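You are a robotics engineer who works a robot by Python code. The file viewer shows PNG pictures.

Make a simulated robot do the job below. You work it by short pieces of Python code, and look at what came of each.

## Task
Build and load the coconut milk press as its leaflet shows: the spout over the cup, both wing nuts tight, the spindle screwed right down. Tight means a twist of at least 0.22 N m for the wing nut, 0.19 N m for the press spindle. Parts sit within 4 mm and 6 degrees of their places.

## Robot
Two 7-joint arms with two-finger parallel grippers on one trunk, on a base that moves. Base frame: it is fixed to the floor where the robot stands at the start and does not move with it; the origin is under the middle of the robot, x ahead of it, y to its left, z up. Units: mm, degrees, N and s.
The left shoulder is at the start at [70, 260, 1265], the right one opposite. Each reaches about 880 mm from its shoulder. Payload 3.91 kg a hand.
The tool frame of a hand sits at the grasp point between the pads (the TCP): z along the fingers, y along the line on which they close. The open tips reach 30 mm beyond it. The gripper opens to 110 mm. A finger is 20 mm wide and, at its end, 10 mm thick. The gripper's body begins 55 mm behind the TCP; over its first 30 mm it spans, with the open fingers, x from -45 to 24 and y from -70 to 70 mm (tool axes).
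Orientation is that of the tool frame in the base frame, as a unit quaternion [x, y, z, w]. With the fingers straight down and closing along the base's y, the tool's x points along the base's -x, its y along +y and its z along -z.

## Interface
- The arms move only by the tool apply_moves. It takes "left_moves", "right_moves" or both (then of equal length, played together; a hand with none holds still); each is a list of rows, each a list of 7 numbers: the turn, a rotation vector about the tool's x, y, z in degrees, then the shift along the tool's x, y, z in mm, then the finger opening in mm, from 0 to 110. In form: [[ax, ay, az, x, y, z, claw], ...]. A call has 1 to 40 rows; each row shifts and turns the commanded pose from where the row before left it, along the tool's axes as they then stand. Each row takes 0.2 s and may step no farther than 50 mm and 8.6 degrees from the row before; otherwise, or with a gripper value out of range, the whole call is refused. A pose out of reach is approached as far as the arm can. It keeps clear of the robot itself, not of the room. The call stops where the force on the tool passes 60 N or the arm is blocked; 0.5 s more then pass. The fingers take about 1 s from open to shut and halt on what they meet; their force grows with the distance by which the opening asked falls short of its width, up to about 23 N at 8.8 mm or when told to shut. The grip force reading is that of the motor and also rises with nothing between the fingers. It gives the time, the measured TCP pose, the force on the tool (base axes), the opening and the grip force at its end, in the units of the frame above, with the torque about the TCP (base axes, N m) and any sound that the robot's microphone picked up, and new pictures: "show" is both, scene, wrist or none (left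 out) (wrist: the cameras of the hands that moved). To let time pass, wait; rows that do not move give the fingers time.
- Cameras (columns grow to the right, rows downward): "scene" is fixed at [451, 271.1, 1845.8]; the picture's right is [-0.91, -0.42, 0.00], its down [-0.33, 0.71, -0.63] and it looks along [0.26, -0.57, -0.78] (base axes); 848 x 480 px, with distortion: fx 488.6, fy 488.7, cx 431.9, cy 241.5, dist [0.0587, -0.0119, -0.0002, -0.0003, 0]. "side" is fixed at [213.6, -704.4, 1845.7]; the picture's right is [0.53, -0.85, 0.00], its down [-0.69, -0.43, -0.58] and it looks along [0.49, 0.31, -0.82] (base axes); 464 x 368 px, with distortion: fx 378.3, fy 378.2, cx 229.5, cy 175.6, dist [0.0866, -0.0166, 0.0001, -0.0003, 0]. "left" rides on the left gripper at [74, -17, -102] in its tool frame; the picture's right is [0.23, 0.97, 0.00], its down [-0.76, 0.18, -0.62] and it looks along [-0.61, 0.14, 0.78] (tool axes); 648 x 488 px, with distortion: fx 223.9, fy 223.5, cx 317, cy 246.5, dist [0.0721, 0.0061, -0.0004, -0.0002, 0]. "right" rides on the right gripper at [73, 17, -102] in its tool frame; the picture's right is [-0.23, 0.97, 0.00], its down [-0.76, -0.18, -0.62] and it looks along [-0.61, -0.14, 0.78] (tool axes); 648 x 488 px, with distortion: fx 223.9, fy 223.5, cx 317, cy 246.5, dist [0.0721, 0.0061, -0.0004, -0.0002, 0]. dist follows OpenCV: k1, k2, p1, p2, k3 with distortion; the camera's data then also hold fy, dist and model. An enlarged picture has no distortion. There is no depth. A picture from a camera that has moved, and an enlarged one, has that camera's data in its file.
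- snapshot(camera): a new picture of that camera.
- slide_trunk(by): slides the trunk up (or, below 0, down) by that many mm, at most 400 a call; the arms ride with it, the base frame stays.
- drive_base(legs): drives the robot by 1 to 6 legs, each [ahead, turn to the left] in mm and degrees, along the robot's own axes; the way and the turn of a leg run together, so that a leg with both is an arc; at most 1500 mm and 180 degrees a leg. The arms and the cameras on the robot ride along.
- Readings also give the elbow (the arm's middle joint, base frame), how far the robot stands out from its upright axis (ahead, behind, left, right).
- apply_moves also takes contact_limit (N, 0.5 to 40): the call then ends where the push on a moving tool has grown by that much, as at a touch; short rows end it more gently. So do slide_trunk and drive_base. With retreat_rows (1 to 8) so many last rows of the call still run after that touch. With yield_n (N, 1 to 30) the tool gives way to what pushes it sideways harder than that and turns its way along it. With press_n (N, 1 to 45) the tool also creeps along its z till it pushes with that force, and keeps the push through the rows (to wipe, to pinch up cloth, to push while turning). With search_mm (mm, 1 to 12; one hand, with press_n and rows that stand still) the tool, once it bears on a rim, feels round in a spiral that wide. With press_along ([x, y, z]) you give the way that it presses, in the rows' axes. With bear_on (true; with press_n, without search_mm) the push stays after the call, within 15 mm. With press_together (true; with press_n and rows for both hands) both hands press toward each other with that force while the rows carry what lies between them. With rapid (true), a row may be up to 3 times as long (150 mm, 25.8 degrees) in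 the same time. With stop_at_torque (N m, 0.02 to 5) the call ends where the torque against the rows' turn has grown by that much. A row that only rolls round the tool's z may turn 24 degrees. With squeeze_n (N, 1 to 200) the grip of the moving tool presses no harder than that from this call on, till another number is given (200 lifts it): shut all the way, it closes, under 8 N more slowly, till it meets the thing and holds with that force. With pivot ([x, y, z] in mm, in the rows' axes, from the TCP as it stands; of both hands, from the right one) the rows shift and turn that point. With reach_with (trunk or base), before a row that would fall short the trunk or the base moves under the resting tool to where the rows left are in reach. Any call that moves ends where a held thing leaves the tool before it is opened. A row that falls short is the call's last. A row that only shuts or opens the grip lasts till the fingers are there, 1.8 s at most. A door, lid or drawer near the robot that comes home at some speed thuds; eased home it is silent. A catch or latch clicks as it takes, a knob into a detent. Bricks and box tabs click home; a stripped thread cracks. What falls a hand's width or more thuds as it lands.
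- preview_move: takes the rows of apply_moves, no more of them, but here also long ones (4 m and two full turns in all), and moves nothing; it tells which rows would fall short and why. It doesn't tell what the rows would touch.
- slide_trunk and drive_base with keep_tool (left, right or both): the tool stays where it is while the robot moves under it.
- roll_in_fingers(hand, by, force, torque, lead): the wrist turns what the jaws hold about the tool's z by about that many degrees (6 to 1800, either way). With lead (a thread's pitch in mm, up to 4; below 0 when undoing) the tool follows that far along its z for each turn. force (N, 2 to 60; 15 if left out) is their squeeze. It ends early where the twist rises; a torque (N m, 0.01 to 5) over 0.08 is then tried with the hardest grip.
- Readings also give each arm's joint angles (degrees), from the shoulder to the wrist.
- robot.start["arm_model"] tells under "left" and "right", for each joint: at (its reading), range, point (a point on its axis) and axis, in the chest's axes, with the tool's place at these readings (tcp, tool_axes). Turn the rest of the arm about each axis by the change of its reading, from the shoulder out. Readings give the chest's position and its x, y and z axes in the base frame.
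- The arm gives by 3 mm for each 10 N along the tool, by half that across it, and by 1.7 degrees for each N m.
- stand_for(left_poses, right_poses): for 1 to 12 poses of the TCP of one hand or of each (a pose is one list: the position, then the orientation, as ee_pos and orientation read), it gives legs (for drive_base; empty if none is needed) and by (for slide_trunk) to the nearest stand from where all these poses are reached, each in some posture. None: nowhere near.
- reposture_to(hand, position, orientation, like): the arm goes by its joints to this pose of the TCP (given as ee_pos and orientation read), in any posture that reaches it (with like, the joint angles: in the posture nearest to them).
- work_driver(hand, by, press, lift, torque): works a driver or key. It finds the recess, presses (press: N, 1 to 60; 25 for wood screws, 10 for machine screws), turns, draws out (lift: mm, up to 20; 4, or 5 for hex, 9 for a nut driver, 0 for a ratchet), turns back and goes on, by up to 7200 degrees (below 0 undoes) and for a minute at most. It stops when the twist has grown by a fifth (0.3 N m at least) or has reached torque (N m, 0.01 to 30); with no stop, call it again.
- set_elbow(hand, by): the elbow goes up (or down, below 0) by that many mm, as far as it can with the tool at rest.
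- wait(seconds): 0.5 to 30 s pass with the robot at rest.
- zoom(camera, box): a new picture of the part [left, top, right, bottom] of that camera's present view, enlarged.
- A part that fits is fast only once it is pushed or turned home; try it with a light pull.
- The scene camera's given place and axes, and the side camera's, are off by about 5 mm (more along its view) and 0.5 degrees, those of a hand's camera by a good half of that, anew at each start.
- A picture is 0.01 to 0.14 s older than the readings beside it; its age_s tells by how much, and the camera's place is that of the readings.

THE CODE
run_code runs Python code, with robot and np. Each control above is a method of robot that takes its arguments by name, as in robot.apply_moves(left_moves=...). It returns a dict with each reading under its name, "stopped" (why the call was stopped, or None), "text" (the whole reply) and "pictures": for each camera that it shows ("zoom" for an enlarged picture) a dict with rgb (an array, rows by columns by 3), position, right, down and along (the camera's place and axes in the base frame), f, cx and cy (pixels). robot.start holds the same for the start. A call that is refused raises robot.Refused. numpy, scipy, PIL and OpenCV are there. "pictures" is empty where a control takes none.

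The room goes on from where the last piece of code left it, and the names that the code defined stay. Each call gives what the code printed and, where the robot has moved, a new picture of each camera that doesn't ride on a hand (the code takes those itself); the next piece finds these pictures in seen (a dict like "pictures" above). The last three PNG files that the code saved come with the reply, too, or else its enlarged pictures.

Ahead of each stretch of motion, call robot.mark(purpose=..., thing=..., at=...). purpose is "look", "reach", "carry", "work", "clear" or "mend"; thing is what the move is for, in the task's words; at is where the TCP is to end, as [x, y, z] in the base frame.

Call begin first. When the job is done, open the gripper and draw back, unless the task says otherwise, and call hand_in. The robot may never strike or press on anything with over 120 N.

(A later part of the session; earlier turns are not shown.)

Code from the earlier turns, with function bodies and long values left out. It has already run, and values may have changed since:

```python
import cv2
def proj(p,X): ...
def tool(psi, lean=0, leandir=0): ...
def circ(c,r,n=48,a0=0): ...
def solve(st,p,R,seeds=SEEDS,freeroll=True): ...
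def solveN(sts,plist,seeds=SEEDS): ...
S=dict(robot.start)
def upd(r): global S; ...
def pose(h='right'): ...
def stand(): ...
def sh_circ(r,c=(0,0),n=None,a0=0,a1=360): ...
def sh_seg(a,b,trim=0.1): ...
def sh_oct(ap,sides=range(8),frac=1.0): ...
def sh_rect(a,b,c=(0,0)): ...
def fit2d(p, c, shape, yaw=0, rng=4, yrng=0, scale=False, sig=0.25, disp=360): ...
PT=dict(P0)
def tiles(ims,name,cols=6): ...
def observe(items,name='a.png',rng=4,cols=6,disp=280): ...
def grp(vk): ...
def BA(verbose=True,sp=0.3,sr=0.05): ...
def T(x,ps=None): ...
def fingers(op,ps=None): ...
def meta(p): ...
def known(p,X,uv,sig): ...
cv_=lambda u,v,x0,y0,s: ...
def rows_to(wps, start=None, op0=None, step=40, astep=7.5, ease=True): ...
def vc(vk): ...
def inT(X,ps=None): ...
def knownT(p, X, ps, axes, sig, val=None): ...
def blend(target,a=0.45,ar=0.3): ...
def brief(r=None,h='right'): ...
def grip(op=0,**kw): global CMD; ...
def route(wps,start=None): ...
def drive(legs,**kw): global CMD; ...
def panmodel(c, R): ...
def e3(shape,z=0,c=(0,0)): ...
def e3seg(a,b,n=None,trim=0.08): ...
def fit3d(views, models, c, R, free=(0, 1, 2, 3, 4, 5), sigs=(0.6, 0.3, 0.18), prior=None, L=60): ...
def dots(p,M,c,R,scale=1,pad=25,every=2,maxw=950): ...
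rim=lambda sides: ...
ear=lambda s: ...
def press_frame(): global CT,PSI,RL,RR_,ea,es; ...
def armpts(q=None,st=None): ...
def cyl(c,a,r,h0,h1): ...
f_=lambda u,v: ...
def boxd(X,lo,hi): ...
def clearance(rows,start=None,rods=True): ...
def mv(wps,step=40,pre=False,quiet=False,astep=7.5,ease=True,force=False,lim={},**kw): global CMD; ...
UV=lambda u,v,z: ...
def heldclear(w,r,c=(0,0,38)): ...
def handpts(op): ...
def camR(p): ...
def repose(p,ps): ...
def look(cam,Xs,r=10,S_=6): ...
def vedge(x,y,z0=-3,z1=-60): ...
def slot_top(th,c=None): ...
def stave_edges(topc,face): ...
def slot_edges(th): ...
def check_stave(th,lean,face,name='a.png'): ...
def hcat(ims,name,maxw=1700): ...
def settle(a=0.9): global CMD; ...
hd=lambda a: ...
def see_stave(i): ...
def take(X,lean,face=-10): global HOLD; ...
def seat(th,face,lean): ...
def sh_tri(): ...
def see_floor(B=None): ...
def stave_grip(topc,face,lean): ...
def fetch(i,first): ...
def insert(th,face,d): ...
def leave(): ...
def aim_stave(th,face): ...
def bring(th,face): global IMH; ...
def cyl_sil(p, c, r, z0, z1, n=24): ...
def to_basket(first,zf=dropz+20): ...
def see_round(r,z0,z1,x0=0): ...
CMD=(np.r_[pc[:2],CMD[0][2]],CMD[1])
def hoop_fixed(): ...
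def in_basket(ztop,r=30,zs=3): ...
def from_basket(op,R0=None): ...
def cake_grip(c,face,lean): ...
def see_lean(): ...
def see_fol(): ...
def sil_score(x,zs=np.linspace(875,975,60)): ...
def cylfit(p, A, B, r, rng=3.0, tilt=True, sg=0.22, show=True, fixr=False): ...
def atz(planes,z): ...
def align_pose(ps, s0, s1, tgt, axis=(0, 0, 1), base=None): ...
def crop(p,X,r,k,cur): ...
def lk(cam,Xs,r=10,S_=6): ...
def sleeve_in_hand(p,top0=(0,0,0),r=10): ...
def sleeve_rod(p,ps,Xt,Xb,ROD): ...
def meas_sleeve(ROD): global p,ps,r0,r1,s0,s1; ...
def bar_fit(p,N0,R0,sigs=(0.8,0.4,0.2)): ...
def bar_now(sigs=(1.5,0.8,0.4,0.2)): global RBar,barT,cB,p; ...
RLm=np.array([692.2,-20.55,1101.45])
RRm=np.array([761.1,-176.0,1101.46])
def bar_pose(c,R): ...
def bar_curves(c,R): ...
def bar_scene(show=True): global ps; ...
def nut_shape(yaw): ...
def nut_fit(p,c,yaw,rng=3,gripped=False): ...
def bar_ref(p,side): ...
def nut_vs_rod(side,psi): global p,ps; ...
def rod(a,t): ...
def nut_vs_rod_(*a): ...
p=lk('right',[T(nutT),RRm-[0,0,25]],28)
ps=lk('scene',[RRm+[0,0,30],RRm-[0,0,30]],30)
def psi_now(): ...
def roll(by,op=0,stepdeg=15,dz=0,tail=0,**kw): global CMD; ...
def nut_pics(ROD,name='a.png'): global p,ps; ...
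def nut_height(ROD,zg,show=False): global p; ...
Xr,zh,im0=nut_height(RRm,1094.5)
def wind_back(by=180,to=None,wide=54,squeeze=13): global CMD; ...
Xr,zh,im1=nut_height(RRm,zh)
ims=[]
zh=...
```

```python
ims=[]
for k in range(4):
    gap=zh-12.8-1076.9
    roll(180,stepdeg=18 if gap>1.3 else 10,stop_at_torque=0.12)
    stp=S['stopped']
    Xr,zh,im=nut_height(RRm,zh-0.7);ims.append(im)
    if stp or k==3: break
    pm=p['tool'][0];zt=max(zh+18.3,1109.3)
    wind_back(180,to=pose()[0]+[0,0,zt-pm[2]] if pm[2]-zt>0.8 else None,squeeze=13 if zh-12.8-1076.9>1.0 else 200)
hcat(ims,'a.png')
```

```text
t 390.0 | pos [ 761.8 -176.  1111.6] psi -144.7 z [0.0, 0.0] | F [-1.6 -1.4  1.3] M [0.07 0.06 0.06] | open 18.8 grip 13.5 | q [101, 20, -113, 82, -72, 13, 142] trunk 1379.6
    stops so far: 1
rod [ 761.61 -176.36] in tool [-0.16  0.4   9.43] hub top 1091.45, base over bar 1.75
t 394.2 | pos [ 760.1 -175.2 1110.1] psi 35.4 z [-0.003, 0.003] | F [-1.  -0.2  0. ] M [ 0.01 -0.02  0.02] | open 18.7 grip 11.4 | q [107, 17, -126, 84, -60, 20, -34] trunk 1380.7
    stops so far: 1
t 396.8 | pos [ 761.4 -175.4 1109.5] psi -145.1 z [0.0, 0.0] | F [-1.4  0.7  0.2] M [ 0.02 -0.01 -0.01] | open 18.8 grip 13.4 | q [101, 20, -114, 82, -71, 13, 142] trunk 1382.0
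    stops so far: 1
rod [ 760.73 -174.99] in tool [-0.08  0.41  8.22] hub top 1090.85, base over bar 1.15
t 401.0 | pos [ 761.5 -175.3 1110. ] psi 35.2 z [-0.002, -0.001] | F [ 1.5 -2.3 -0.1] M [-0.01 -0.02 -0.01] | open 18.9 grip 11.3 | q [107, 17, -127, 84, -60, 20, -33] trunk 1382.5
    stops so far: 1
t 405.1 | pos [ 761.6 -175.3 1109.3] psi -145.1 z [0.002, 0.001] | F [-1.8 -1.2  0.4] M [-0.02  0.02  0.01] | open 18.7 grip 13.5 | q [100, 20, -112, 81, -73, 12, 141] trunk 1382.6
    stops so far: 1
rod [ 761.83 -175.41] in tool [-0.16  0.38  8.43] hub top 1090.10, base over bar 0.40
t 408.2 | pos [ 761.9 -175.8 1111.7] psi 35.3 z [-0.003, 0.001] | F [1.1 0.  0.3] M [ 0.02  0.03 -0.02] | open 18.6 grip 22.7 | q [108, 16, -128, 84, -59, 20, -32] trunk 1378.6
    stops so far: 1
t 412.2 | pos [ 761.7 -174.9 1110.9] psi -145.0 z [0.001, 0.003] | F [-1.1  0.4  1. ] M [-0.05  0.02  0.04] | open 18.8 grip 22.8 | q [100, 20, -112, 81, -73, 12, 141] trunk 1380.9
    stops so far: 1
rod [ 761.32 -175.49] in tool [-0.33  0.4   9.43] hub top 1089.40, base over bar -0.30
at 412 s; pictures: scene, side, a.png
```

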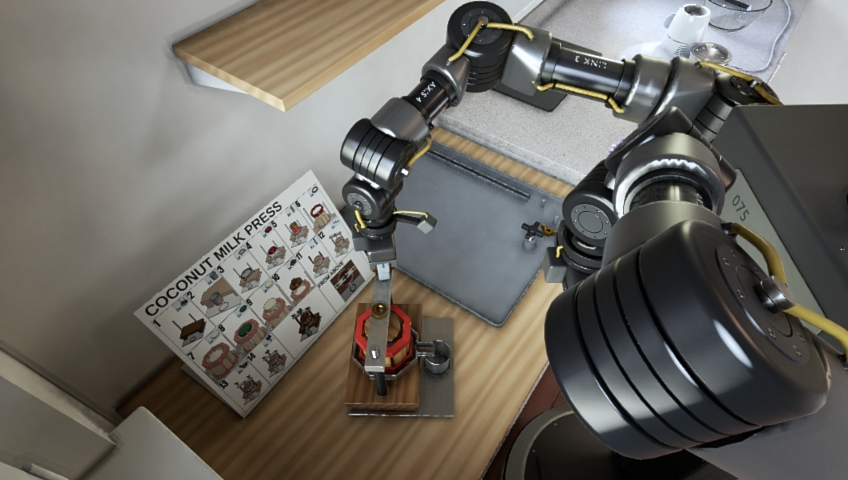

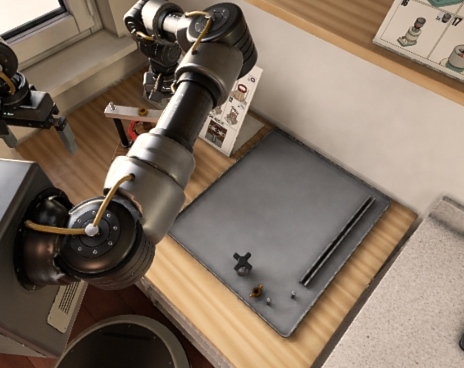

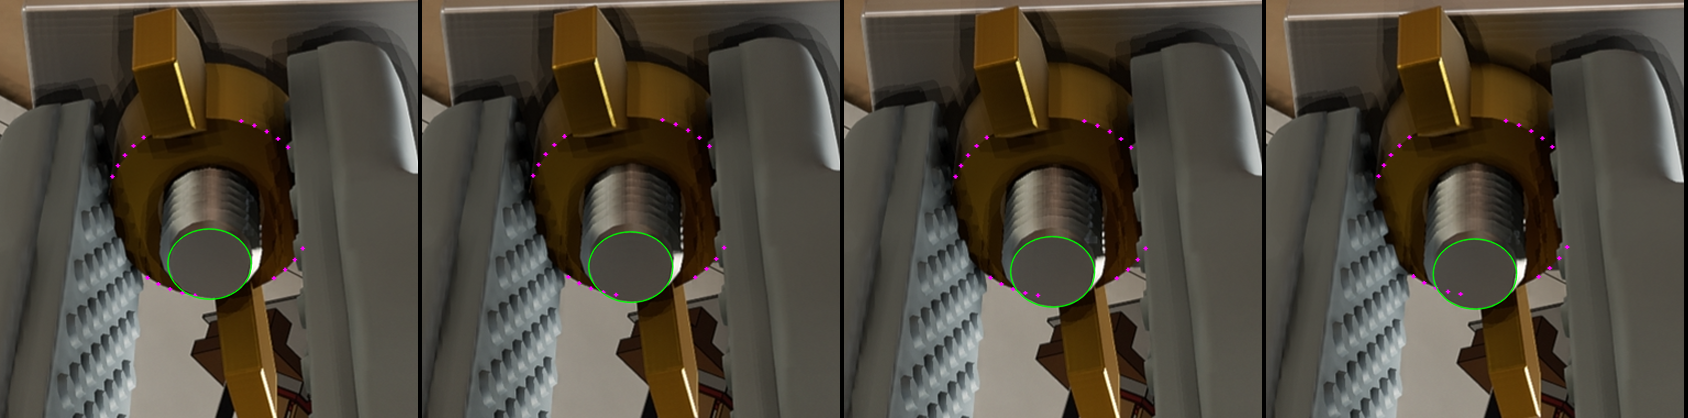

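```python
pm=p['tool'][0]
wind_back(180,to=pose()[0]+[0,0,1109.0-pm[2]],squeeze=200)
roll(180,stepdeg=7,stop_at_torque=0.12)
Xr,zh,im=nut_height(RRm,zh-0.3);hcat([im],'a.png')
```

```text
t 416.0 | pos [ 762.1 -176.5 1110.2] psi 34.9 z [-0.004, -0.001] | F [-0.2 -1.2  0. ] M [ 0.03  0.03 -0.01] | open 18.8 grip 23.0 | q [107, 17, -127, 84, -60, 20, -33] trunk 1380.5
    stops so far: 1
t 418.9 | pos [ 762.1 -176.3 1109.9] psi -40.5 z [-0.004, 0.006] | F [-0.7  0.5  0.4] M [ 0.05  0.06 -0.08] | open 18.8 grip 22.9 | q [102, 20, -114, 82, -71, 14, 37] trunk 1378.4
    stops so far: 1 / stopped in row 12 (right hand): the torque grew by the amount asked; the commanded pose is now the measured one
rod [ 761.1 -176.2] in tool [-0.52  0.31  7.97] hub top 1088.90, base over bar -0.80
at 419 s; pictures: scene, side, a.png
```

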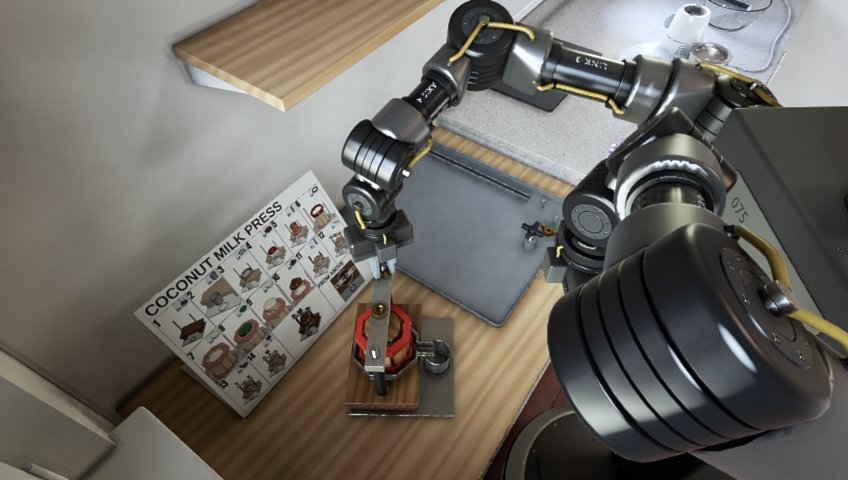

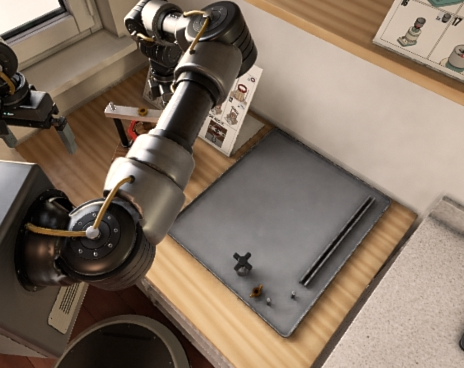

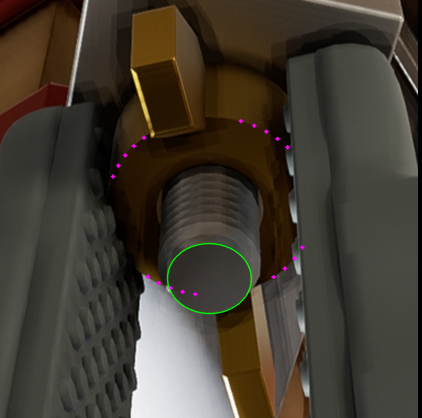

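```python
def tighten(goal=0.30,inc=5,maxn=8,guard=0.4,stepdeg=1.25):
    log=[]
    for k in range(maxn):
        m0=S['right_moment'][2]
        roll(inc,stepdeg=stepdeg,stop_at_torque=max(0.08,guard-m0))
        log.append((round(psi_now(),1),S['right_moment'][2]))
        if S['stopped'] or S['right_moment'][2]>=goal: break
    print(log)
tighten(maxn=3)
Xr,zh,im=nut_height(RRm,zh);hcat([im],'a.png')
```

```text
t 420.0 | pos [ 762.2 -176.3 1109.9] psi -44.9 z [-0.006, 0.007] | F [-0.3  0.1  0.5] M [ 0.   -0.01  0.21] | open 18.8 grip 22.8 | q [101, 20, -114, 82, -72, 13, 42] trunk 1378.4
    stops so far: 1
t 421.1 | pos [ 762.3 -176.4 1109.9] psi -49.8 z [-0.005, 0.009] | F [ 0.  -0.6  1.4] M [-0.02  0.07  0.21] | open 18.8 grip 23.2 | q [102, 20, -115, 82, -70, 14, 47] trunk 1379.3
    stops so far: 1
t 422.2 | pos [ 762.4 -176.5 1109.9] psi -54.7 z [-0.003, 0.006] | F [-0.6 -0.4  0. ] M [-0.01 -0.02  0.33] | open 18.8 grip 22.6 | q [101, 20, -114, 82, -71, 14, 51] trunk 1379.2
    stops so far: 1
[(np.float64(-44.9), 0.21), (np.float64(-49.8), 0.21), (np.float64(-54.7), 0.33)]
rod [ 761.44 -175.7 ] in tool [-1.07  0.27  8.21] hub top 1088.80, base over bar -0.90
at 422 s; pictures: scene, side, a.png
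```

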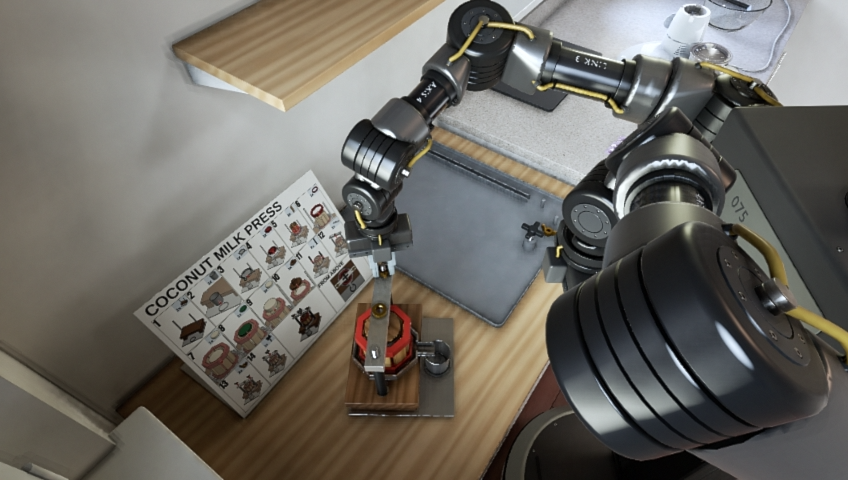

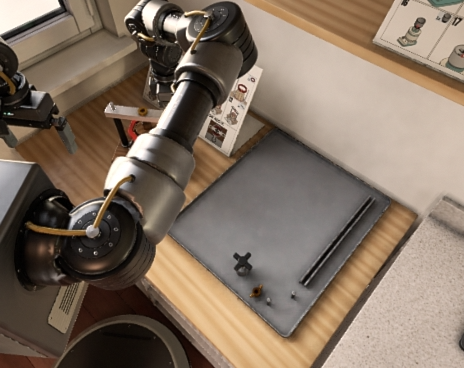

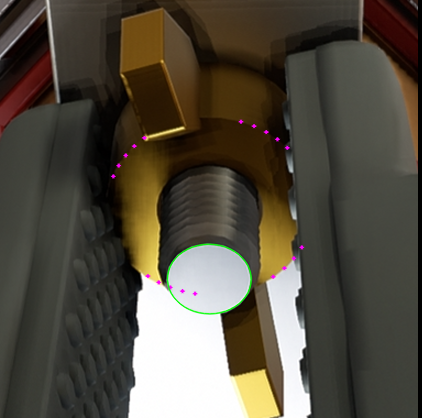

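```python
roll(4,stepdeg=1.0,tail=2,stop_at_torque=0.15)
print([l for l in S['text'].split('\n') if 'mean' in l or 'sound' in l or 'moment' in l])
Xr,zh,im=nut_height(RRm,zh);hcat([im],'a.png')
```

```text
t 423.4 | pos [ 762.6 -176.8 1109.9] psi -58.7 z [-0.005, 0.007] | F [-0.8  0.1 -0.1] M [-0.01 -0.07  0.17] | open 18.9 grip 23.2 | q [101, 20, -113, 81, -72, 13, 55] trunk 1379.2
    right_mean force: [-0.25, 0.17, 0.29] / stops so far: 1
['left_mean force: [-0.5, -0.11, 0.2]', 'left_moment: [0.0, -0.01, -0.01]', 'right_mean force: [-0.25, 0.17, 0.29]', 'right_moment: [-0.01, -0.07, 0.17]']
rod [ 761.43 -175.92] in tool [-1.41  0.29  8.15] hub top 1088.75, base over bar -0.95
at 423 s; pictures: scene, side, a.png
```

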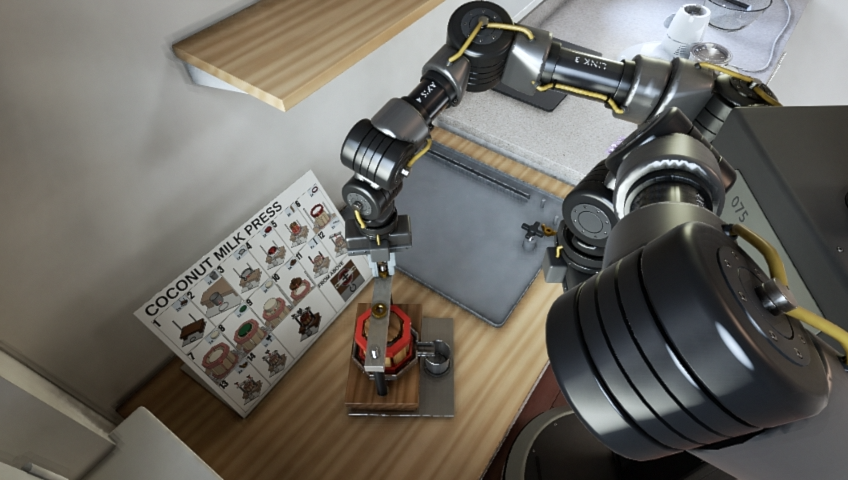

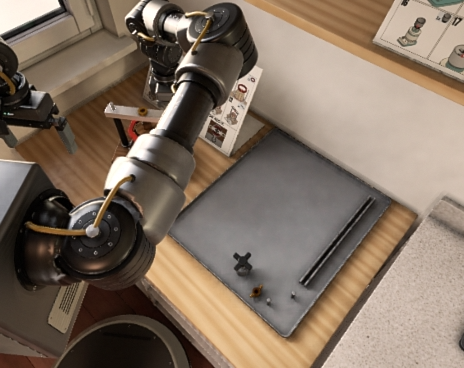

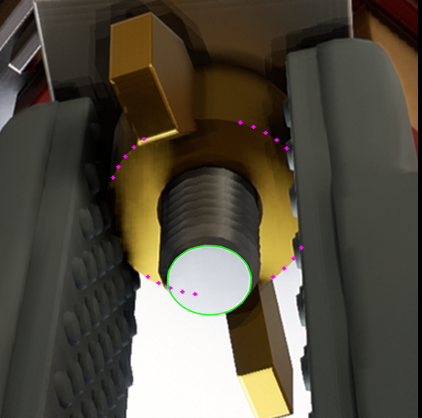

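```python
def wing_yaw(p,Xr,zh,g0):
    # yaw of the wings from the outline of their top faces (about 8.5 mm over the hub, r 13 to 21)
    g=cv2.GaussianBlur(np.sqrt(np.asarray(p['rgb']).astype(np.float32)+8),(0,0),1.2);best=[]
    rs=np.r_[np.linspace(14.5,21,12),np.linspace(10,13.5,8)];zs=np.r_[np.linspace(9.2,5.5,12),np.linspace(1,8,8)]
    ys=np.arange(g0-25,g0+25,0.25)
    for y in ys:
        t=0
        for k in (0,180):
            e,n=hd(y+k),hd(y+k+90)
            for s in (1,-1):
                C=np.r_[Xr[:2],zh]+rs[:,None]*e+zs[:,None]*np.array([0,0,1.])
                a=proj(p,C+n*s*1.8).astype(np.float32);b=proj(p,C+n*s*2.2).astype(np.float32)
                t+=np.mean(np.sqrt(np.linalg.norm(cv2.remap(g,a[None,:,0],a[None,:,1],1)[0]-cv2.remap(g,b[None,:,0],b[None,:,1],1)[0],axis=1)+0.02))
        best.append(t)
    return ys[np.argmax(best)]
y0=wing_yaw(p,Xr,zh,psi_now()+7);print('wings',y0,'tool',psi_now())
upd(robot.wait(seconds=0.5));m0=S['right_moment'][2];print(m0)
roll(44,stepdeg=2.2,stop_at_torque=max(0.15,0.36-m0))
Xr,zh,im=nut_height(RRm,zh);print('wings',wing_yaw(p,Xr,zh,y0-5),'tool',psi_now());hcat([crop(p,np.r_[Xr[:2],zh],280,1.3,[])],'a.png')
```

```text
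wings -52.665692050875606 tool -58.665692050875606
0.2
t 428.0 | pos [ 762.4 -176.6 1109.8] psi -91.5 z [-0.004, 0.01] | F [-1.6  1.4  1.1] M [-0.04 -0.05 -0.09] | open 19.2 grip 23.3 | q [102, 20, -114, 82, -71, 14, 89] trunk 1377.4
    stops so far: 1 / stopped in row 17 (right hand): the torque grew by the amount asked; the commanded pose is now the measured one
rod [ 760.73 -175.67] in tool [-0.7   0.47  7.64] hub top 1088.95, base over bar -0.75
wings -54.665692050875606 tool -91.45988611763033
at 428 s; pictures: scene, side, a.png
```

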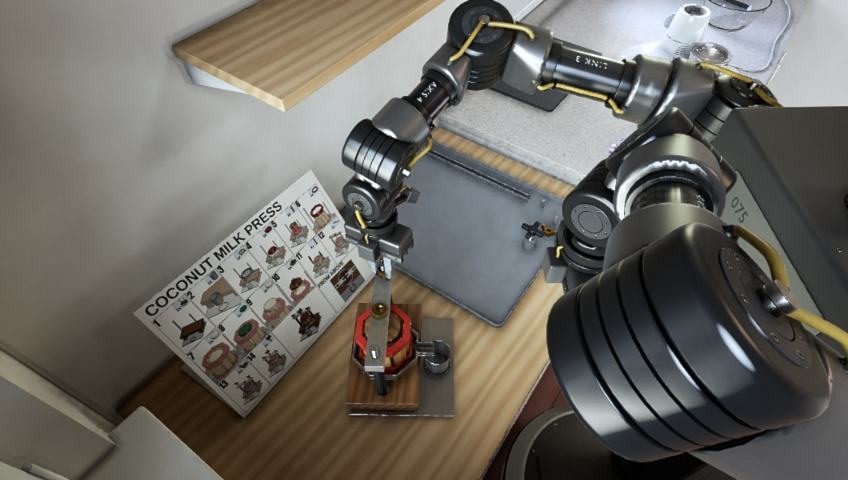

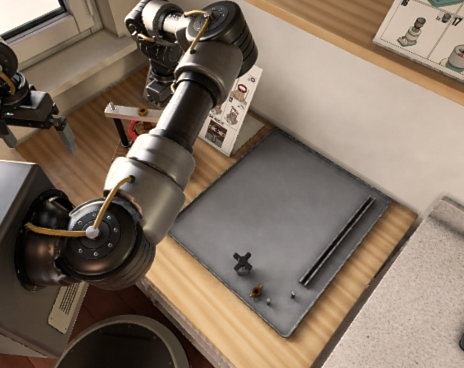

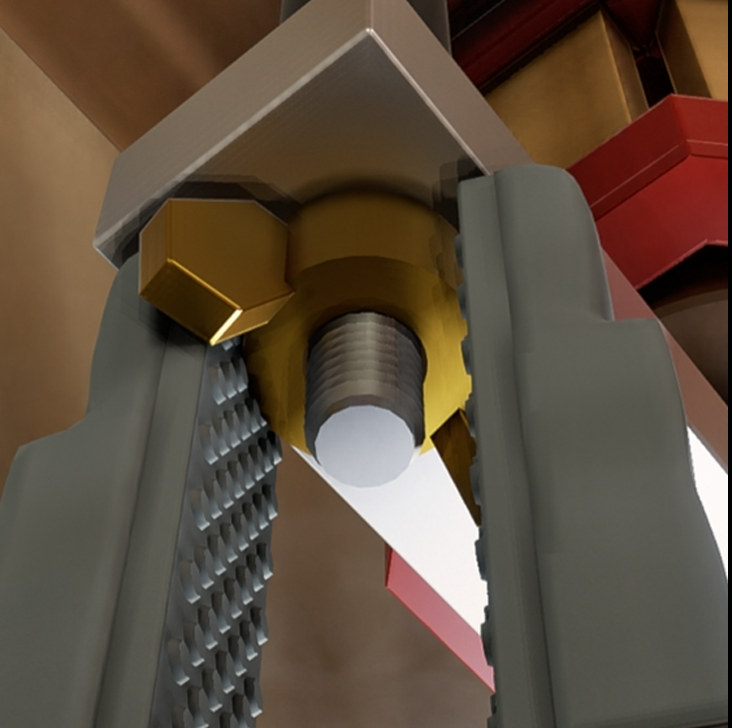

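```python
roll(4,stepdeg=1.0,tail=1,stop_at_torque=0.55)
Xr,zh,im=nut_height(RRm,zh);print('wings',wing_yaw(p,Xr,zh,y0-5),'tool',psi_now());hcat([crop(p,np.r_[Xr[:2],zh],280,1.0,[])],'a.png')
```

```text
t 429.9 | pos [ 762.4 -176.6 1109.8] psi -94.5 z [-0.005, 0.009] | F [-1.   2.2  0.7] M [0.09 0.13 0.27] | open 19.2 grip 23.0 | q [101, 20, -114, 82, -71, 14, 91] trunk 1377.4
    stops so far: 1
rod [ 760.91 -176.15] in tool [-0.76  0.4   7.69] hub top 1088.85, base over bar -0.85
wings -55.915692050875606 tool -94.45955848263785
at 430 s; pictures: scene, side, a.png
```

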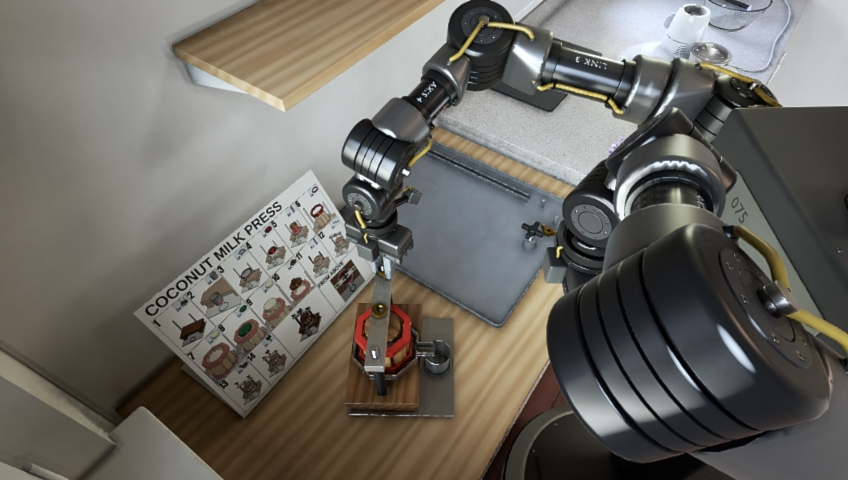

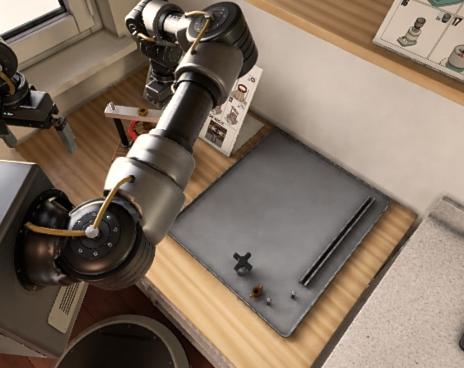

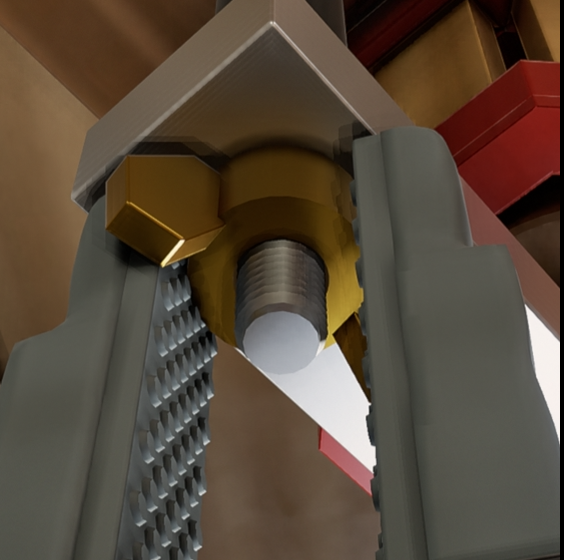

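```python
roll(4,stepdeg=1.0,tail=1,stop_at_torque=0.25)
Xr,zh,im=nut_height(RRm,zh);print('wings',wing_yaw(p,Xr,zh,y0-5),'tool',psi_now());hcat([crop(p,np.r_[Xr[:2],zh],280,1.0,[])],'a.png')
```

```text
t 432.2 | pos [ 762.4 -176.6 1109.8] psi -98.5 z [-0.006, 0.01] | F [ 0.1 -0.2  0.7] M [0.06 0.14 0.45] | open 19.3 grip 23.4 | q [101, 20, -113, 82, -72, 13, 95] trunk 1377.4
    stops so far: 1
rod [ 761.32 -175.93] in tool [-0.28  0.58  6.99] hub top 1089.05, base over bar -0.65
wings -79.1656920508756 tool -98.51376081313855
at 432 s; pictures: scene, side, a.png
```

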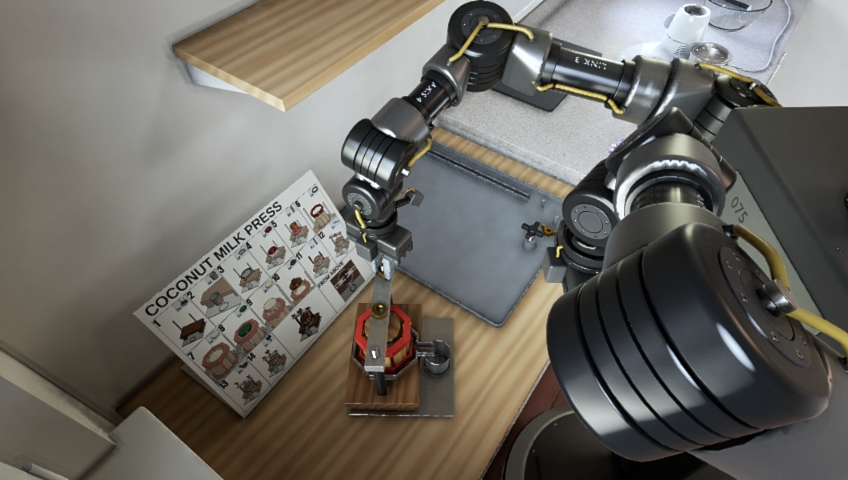

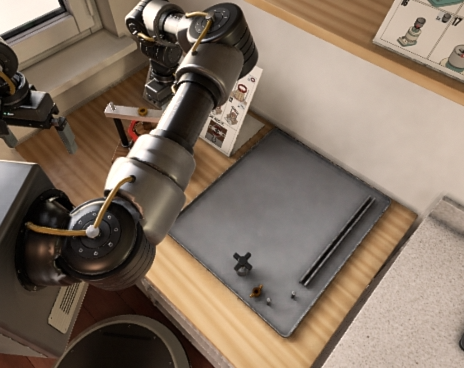

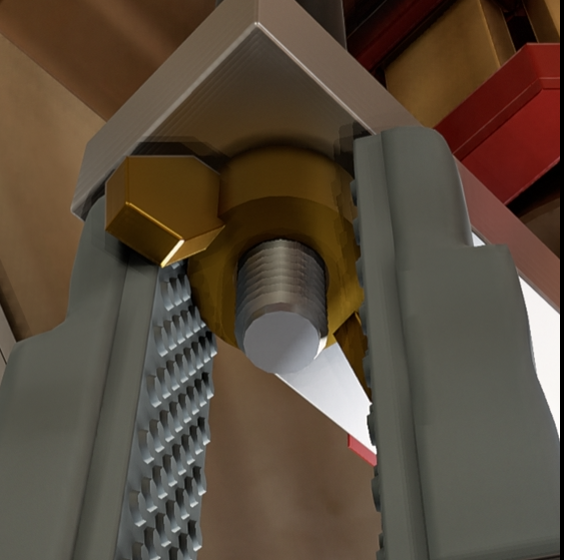

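```python
robot.mark(purpose='clear',thing='wing nut',at=[761.0,-176.0,1155.0])
grip(40)
CMD=pose();settle()
p=lk('right',[T([0,0,14]),T([0,0,30])],30)
nB=np.array([522.39,-589.02,875.2]);RBn=tool(-12);p0=CMD[0]
pd=lk('side',[nB,PT['slvB']-[0,0,125],PT['spin']],35);ps=lk('scene',[nB,PT['slvB']-[0,0,125],PT['spin']],35)
H=handpts(30);print(H[H[:,2]>-60].round(1).tolist())
peg=np.r_[515.2,-628,862.5]
cur=[circ(nB,10.5),circ(peg,4.5),circ(peg+[0,0,25],4.5),circ(np.array([553.0,-527.0,934.6]),11),np.array([nB+[0,0,6]+hd(-12)*22,nB+[0,0,6]-hd(-12)*22])]
hcat([crop(p,T([0,0,22],p['tool']),260,1.0,[]),crop(pd,nB+[0,0,10],150,2,cur),crop(ps,nB+[0,0,10],170,1.8,cur)],'a.png')
w=[(p0+[0,0,45],CMD[1],40,25),(np.r_[715,-290,1160],tool(-65),34),(np.r_[550,-560,1030],tool(-18),30),(np.r_[nB[:2],980],RBn,30,25),(np.r_[nB[:2],926],RBn,30,20)]
mv(w,pre=True,step=45,lim={'rods':-20})
```

```text
t 432.9 | pos [ 761.6 -175.5 1107.4] psi -99.2 z [-0.006, 0.01] | F [-0.1 -0.6 -0.1] M [0.02 0.03 0.02] | open 40.4 grip 0.1 | q [101, 20, -113, 81, -72, 13, 96] trunk 1377.4
    right_mean force: [-0.07, 0.13, 0.56] / stops so far: 1
[[-22.0, -52.0, -57.0, 2.0], [-22.0, -34.7, -57.0, 2.0], [-22.0, -17.3, -57.0, 2.0], [-22.0, 0.0, -57.0, 2.0], [-22.0, 17.3, -57.0, 2.0], [-22.0, 34.7, -57.0, 2.0], [-22.0, 52.0, -57.0, 2.0], [0.0, -52.0, -57.0, 2.0], [0.0, -34.7, -57.0, 2.0], [0.0, -17.3, -57.0, 2.0], [0.0, 0.0, -57.0, 2.0], [0.0, 17.3, -57.0, 2.0], [0.0, 34.7, -57.0, 2.0], [0.0, 52.0, -57.0, 2.0], [22.0, -52.0, -57.0, 2.0], [22.0, -34.7, -57.0, 2.0], [22.0, -17.3, -57.0, 2.0], [22.0, 0.0, -57.0, 2.0], [22.0, 17.3, -57.0, 2.0], [22.0, 34.7, -57.0, 2.0], [22.0, 52.0, -57.0, 2.0], [-11.0, 29.0, -55.0, 2.0], [-11.0, 29.0, -35.0, 2.0], [-11.0, 29.0, -15.0, 2.0], [-11.0, 29.0, 5.0, 2.0], [11.0, 29.0, -55.0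, 2.0], [11.0, 29.0, -35.0, 2.0], [11.0, 29.0, -15.0, 2.0], [11.0, 29.0, 5.0, 2.0], [-8.0, 23.0, 28.0, 2.0], [8.0, 23.0, 28.0, 2.0], [-11.0, -29.0, -55.0, 2.0], [-11.0, -29.0, -35.0, 2.0], [-11.0, -29.0, -15.0, 2.0], [-11.0, -29.0, 5.0, 2.0], [11.0, -29.0, -55.0, 2.0], [11.0, -29.0, -35.0, 2.0], [11.0, -29.0, -15.0, 2.0], [11.0, -29.0, 5.0, 2.0], [-8.0, -23.0, 28.0, 2.0], [8.0, -23.0, 28.0, 2.0]]
   near {'rods': (22, 1)}
22 rows
at 433 s; pictures: scene, side, a.png
```

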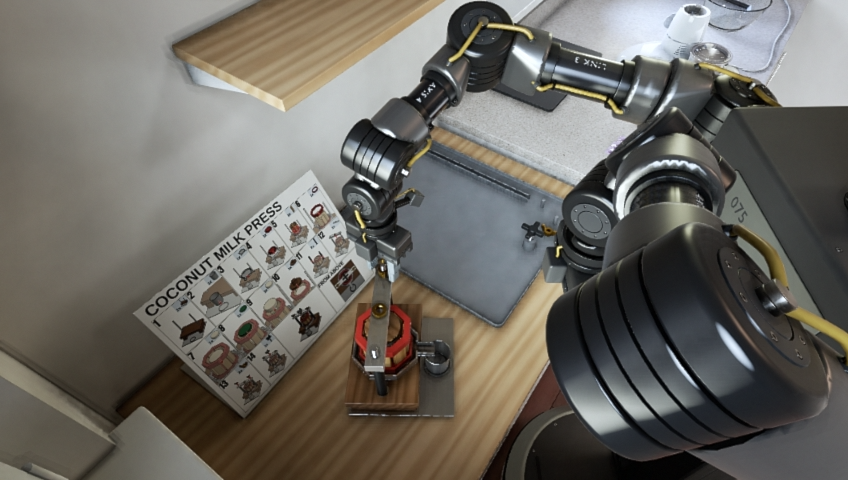

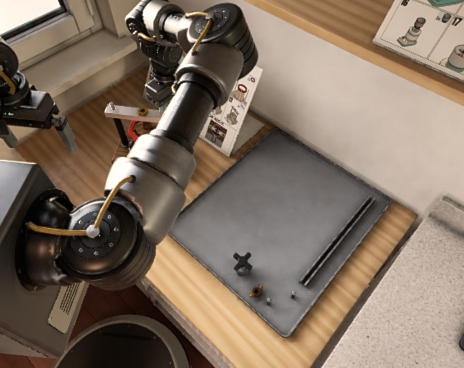

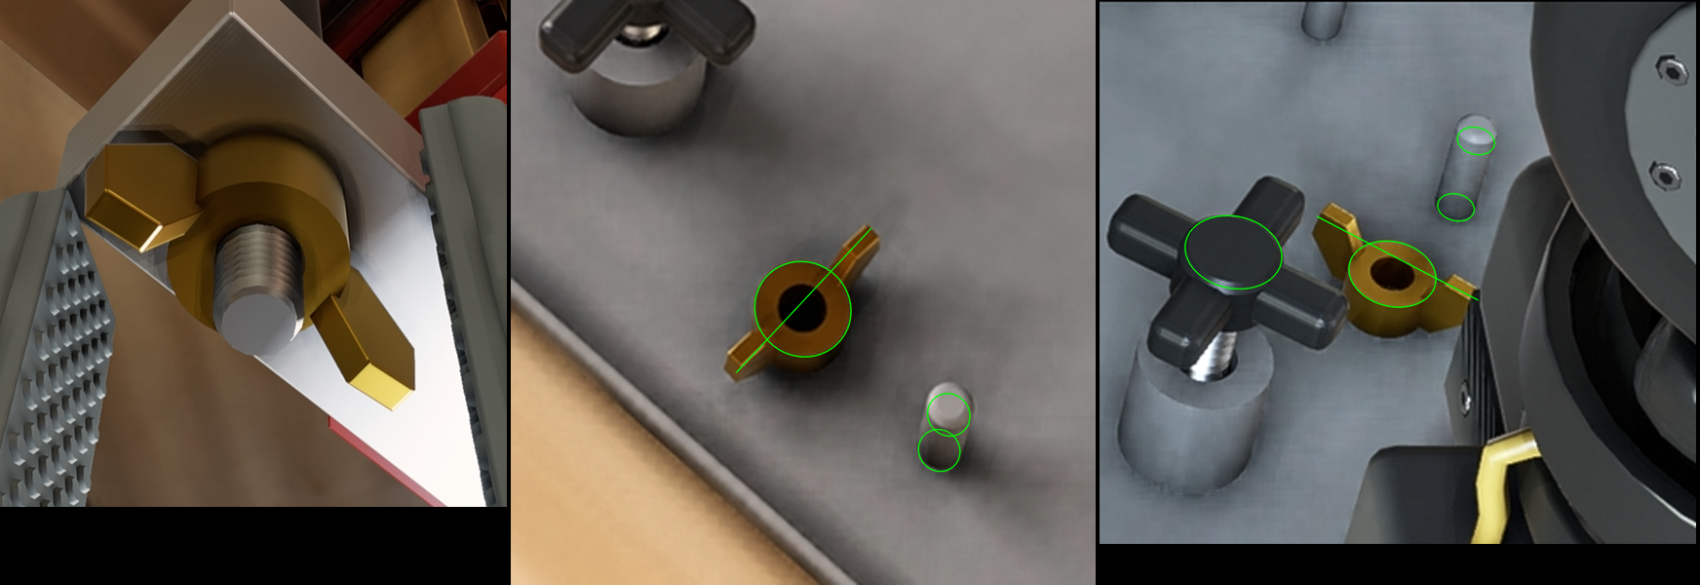

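```python
robot.mark(purpose='reach',thing='wing nut',at=[float(nB[0]),float(nB[1]),894.0])
w=[(p0+[0,0,48],CMD[1],40,25),(np.r_[715,-290,1160],tool(-65),34),(np.r_[550,-560,1030],tool(-18),30),(np.r_[nB[:2]+[-1,-1.5],980],RBn,30,25),(np.r_[nB[:2]+[-0.5,-1],930],RBn,30,18)]
mv(w,step=45,lim={'rods':-20})
settle()
p=lk('right',[nB,peg+[0,0,30],np.array([548,-555,930.])],26);X,Xk,im=nut_fit(p,nB,-12);print(X-nB,p['tool'][0])
hcat([im,cv2.resize(p['rgb'],None,fx=0.8,fy=0.8)],'a.png')
```

```text
near {'rods': (22, 1)}
t 437.8 | pos [ 522.4 -590.6  930.3] psi -12.4 z [0.0, 0.002] | F [ 0.6 -0.5  0.3] M [-0.02 -0.03  0.  ] | open 30.0 grip 0.1 | q [81, 87, -135, 129, -44, -31, -24] trunk 1375.8
    stops so far: 1
    err [ 0.51 -0.58  0.3 ] rot [ 0.11 -0.01 -0.4 ]
nut in tool [-0.48 -1.29 55.16] | by size [-0.94 -1.41 56.16] sc 0.9940
[-0.78  0.01  0.  ] [ 521.77 -590.43  930.36]
at 438 s; pictures: scene, side, a.png
```

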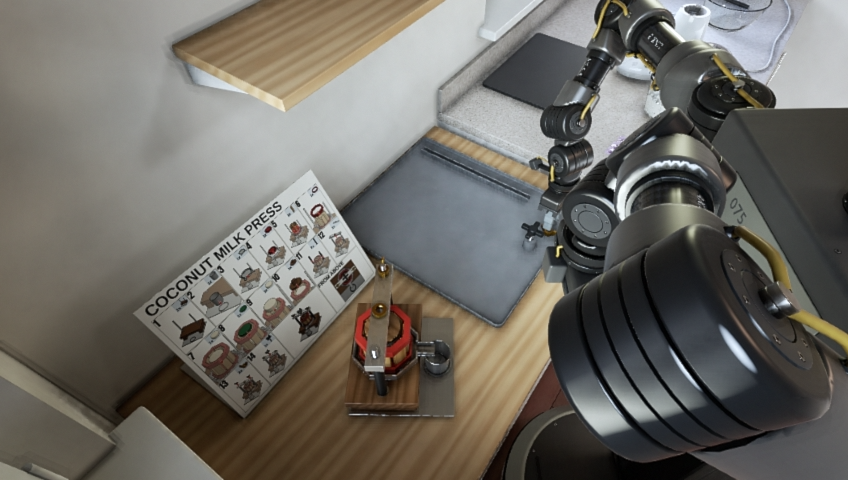

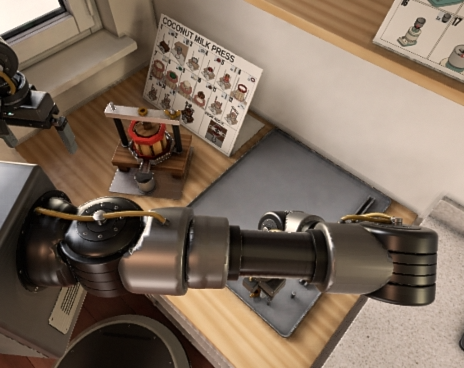

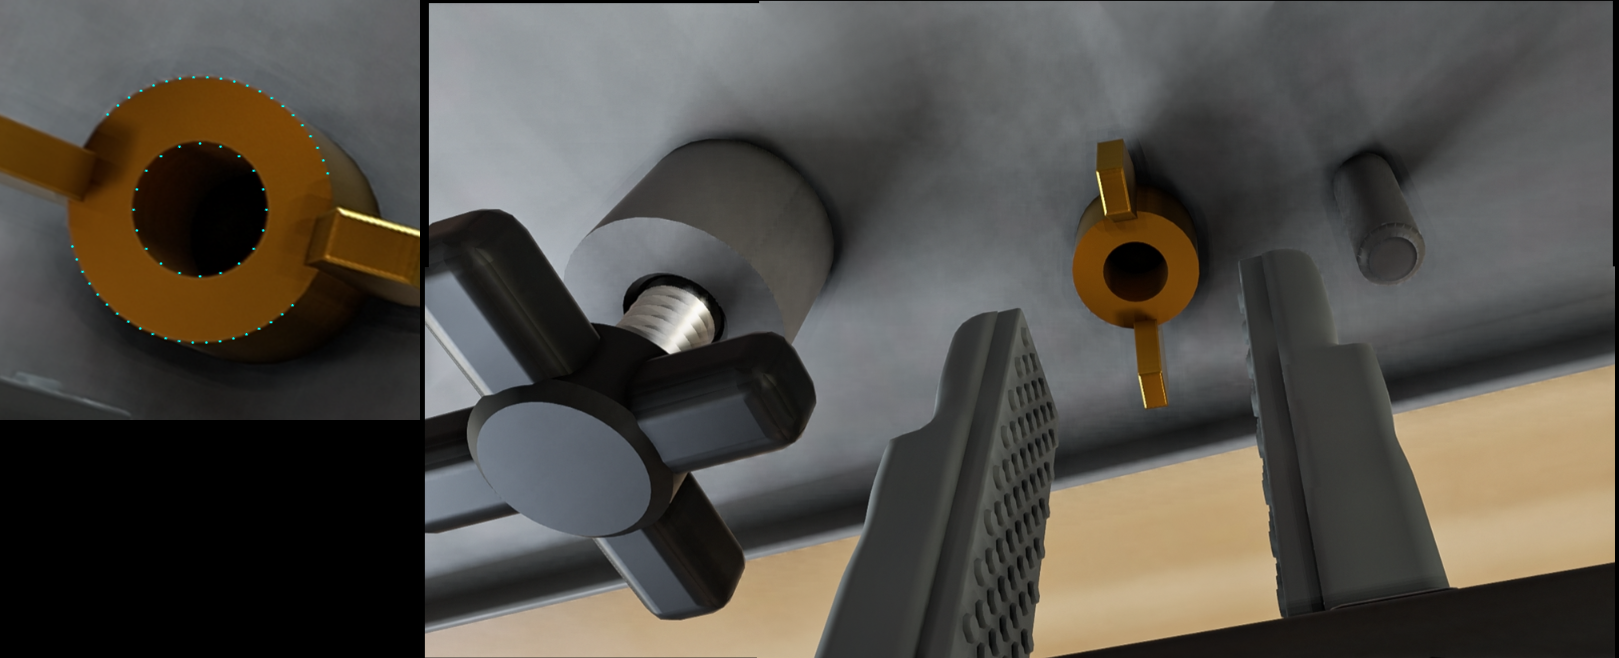

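```python
nB=(X+np.r_[Xk[:2],X[2]])/2;pSpin=p
d=nB-p['tool'][0];tg=np.r_[CMD[0][:2]+d[:2],895.6]
mv([(tg+[0,0,22],RBn,30,12),(tg,RBn,30,11)],ease=False,contact_limit=4)
settle()
p=lk('right',[nB],26);X,Xk,im=nut_fit(p,nB,-12);print(p['tool'][0])
hcat([im,p['rgb']],'a.png')
```

```text
t 439.7 | pos [ 523.  -589.3  896. ] psi -11.8 z [0.0, 0.002] | F [-0.3  0.1 -0.4] M [-0.01  0.01  0.01] | open 30.0 grip 0.1 | q [72, 82, -133, 124, -34, -32, -27] trunk 1374.7
    stops so far: 1
    err [ 1.56 -0.42  0.4 ] rot [ 0.11 -0.01  0.18]
nut in tool [-0.47 -0.38 21.64] | by size [-0.28 -0.33 21.3 ] sc 1.0026
[ 522.57 -589.99  896.84]
at 440 s; pictures: scene, side, a.png
```

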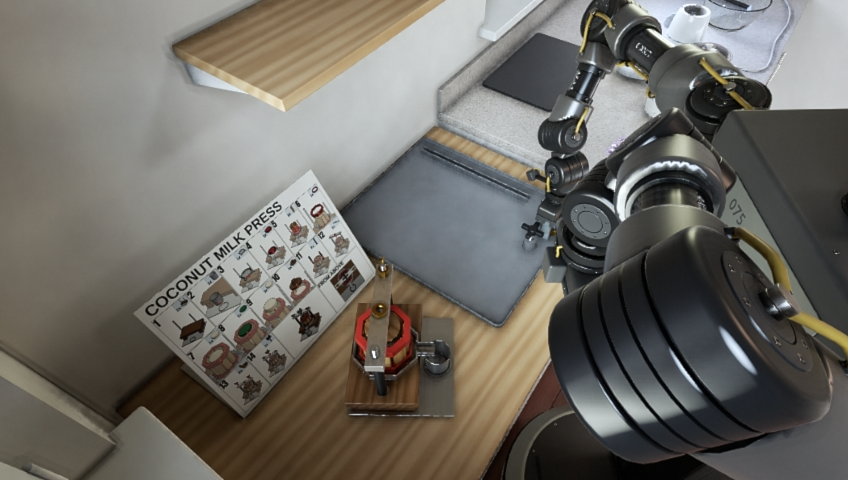

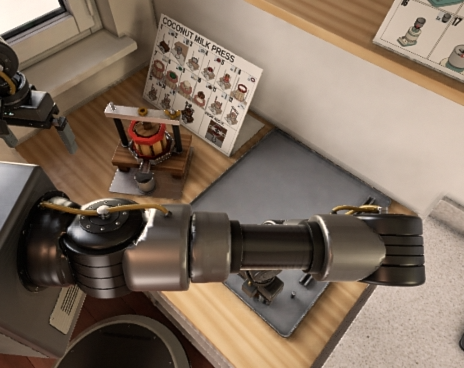

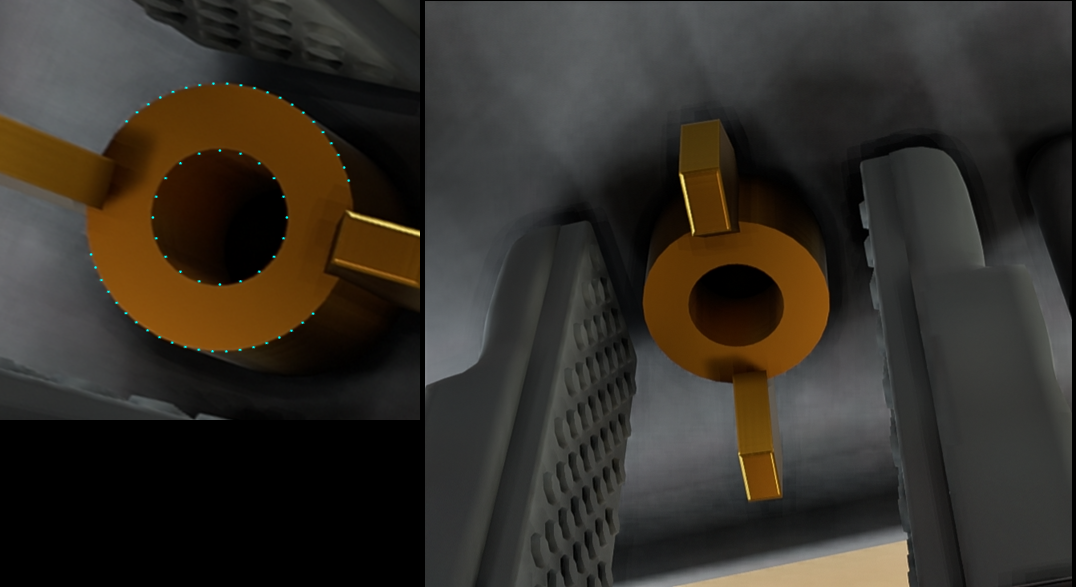

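```python
tg=CMD[0]+CMD[1]@[-0.2,-0.5,1.8]
mv([(tg,RBn,26)],quiet=True)
grip(0,squeeze_n=13)
settle()
p=lk('right',[nB],26);X,Xk,im=nut_fit(p,nB,-12,gripped=True);nutT=inT(Xk,p['tool'])
robot.mark(purpose='carry',thing='wing nut',at=[float(RLm[0]),float(RLm[1]),1114.0])
p0=CMD[0]
mv([(p0+[0,0,6],RBn,0,2),(p0+[0,0,18],RBn,0,4)],ease=False)
settle()
p=lk('right',[T(nutT)],26);X,Xk,im2=nut_fit(p,T(nutT,p['tool']),-12,gripped=True)
hcat([im,im2,p['rgb']],'a.png')
p0=CMD[0];R155=tool(158);tg=RLm+[0,0,8+nutT[2]+12.8]-R155@[nutT[0],nutT[1]-0.4,0]
w=[(p0+[0,-1,30],RBn,0,15),(np.r_[p0[:2]+[3,-2],990],tool(-8),0,25),(np.r_[640,-400,1120],tool(45),0),(np.r_[672,-150,1185],tool(120),0),(tg+[-2,-14,18],tool(151),0),(tg,R155,0,8)]
mv(w,pre=True,step=40,astep=8.3)
```

```text
t 441.5 | pos [ 522.5 -587.7  895.3] psi -11.8 z [0.004, -0.004] | F [-0.4 -0.5  0.4] M [ 0.01 -0.01  0.  ] | open 19.0 grip 10.9 | q [67, 82, -128, 124, -35, -33, -27] trunk 1376.8
    right_mean force: [0.13, 0.09, 0.32] / stops so far: 1
nut in tool [ 0.23  0.26 19.87] | by size [ 0.69  0.37 19.08] sc 1.0061
t 443.1 | pos [ 521.1 -588.9  912.7] psi -11.9 z [0.0, 0.002] | F [-0.5  1.  -1.6] M [-0.03 -0.02 -0.03] | open 18.9 grip 13.0 | q [69, 85, -126, 127, -39, -32, -26] trunk 1376.8
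    stops so far: 1
    err [-1.4  -1.09 -0.39] rot [ 0.11 -0.01  0.07]
nut in tool [ 0.74  0.37 19.08] | by size [ 0.89  0.41 18.82] sc 1.0021
   near {'rods': (15, 29)}
30 rows
at 443 s; pictures: scene, side, a.png
```

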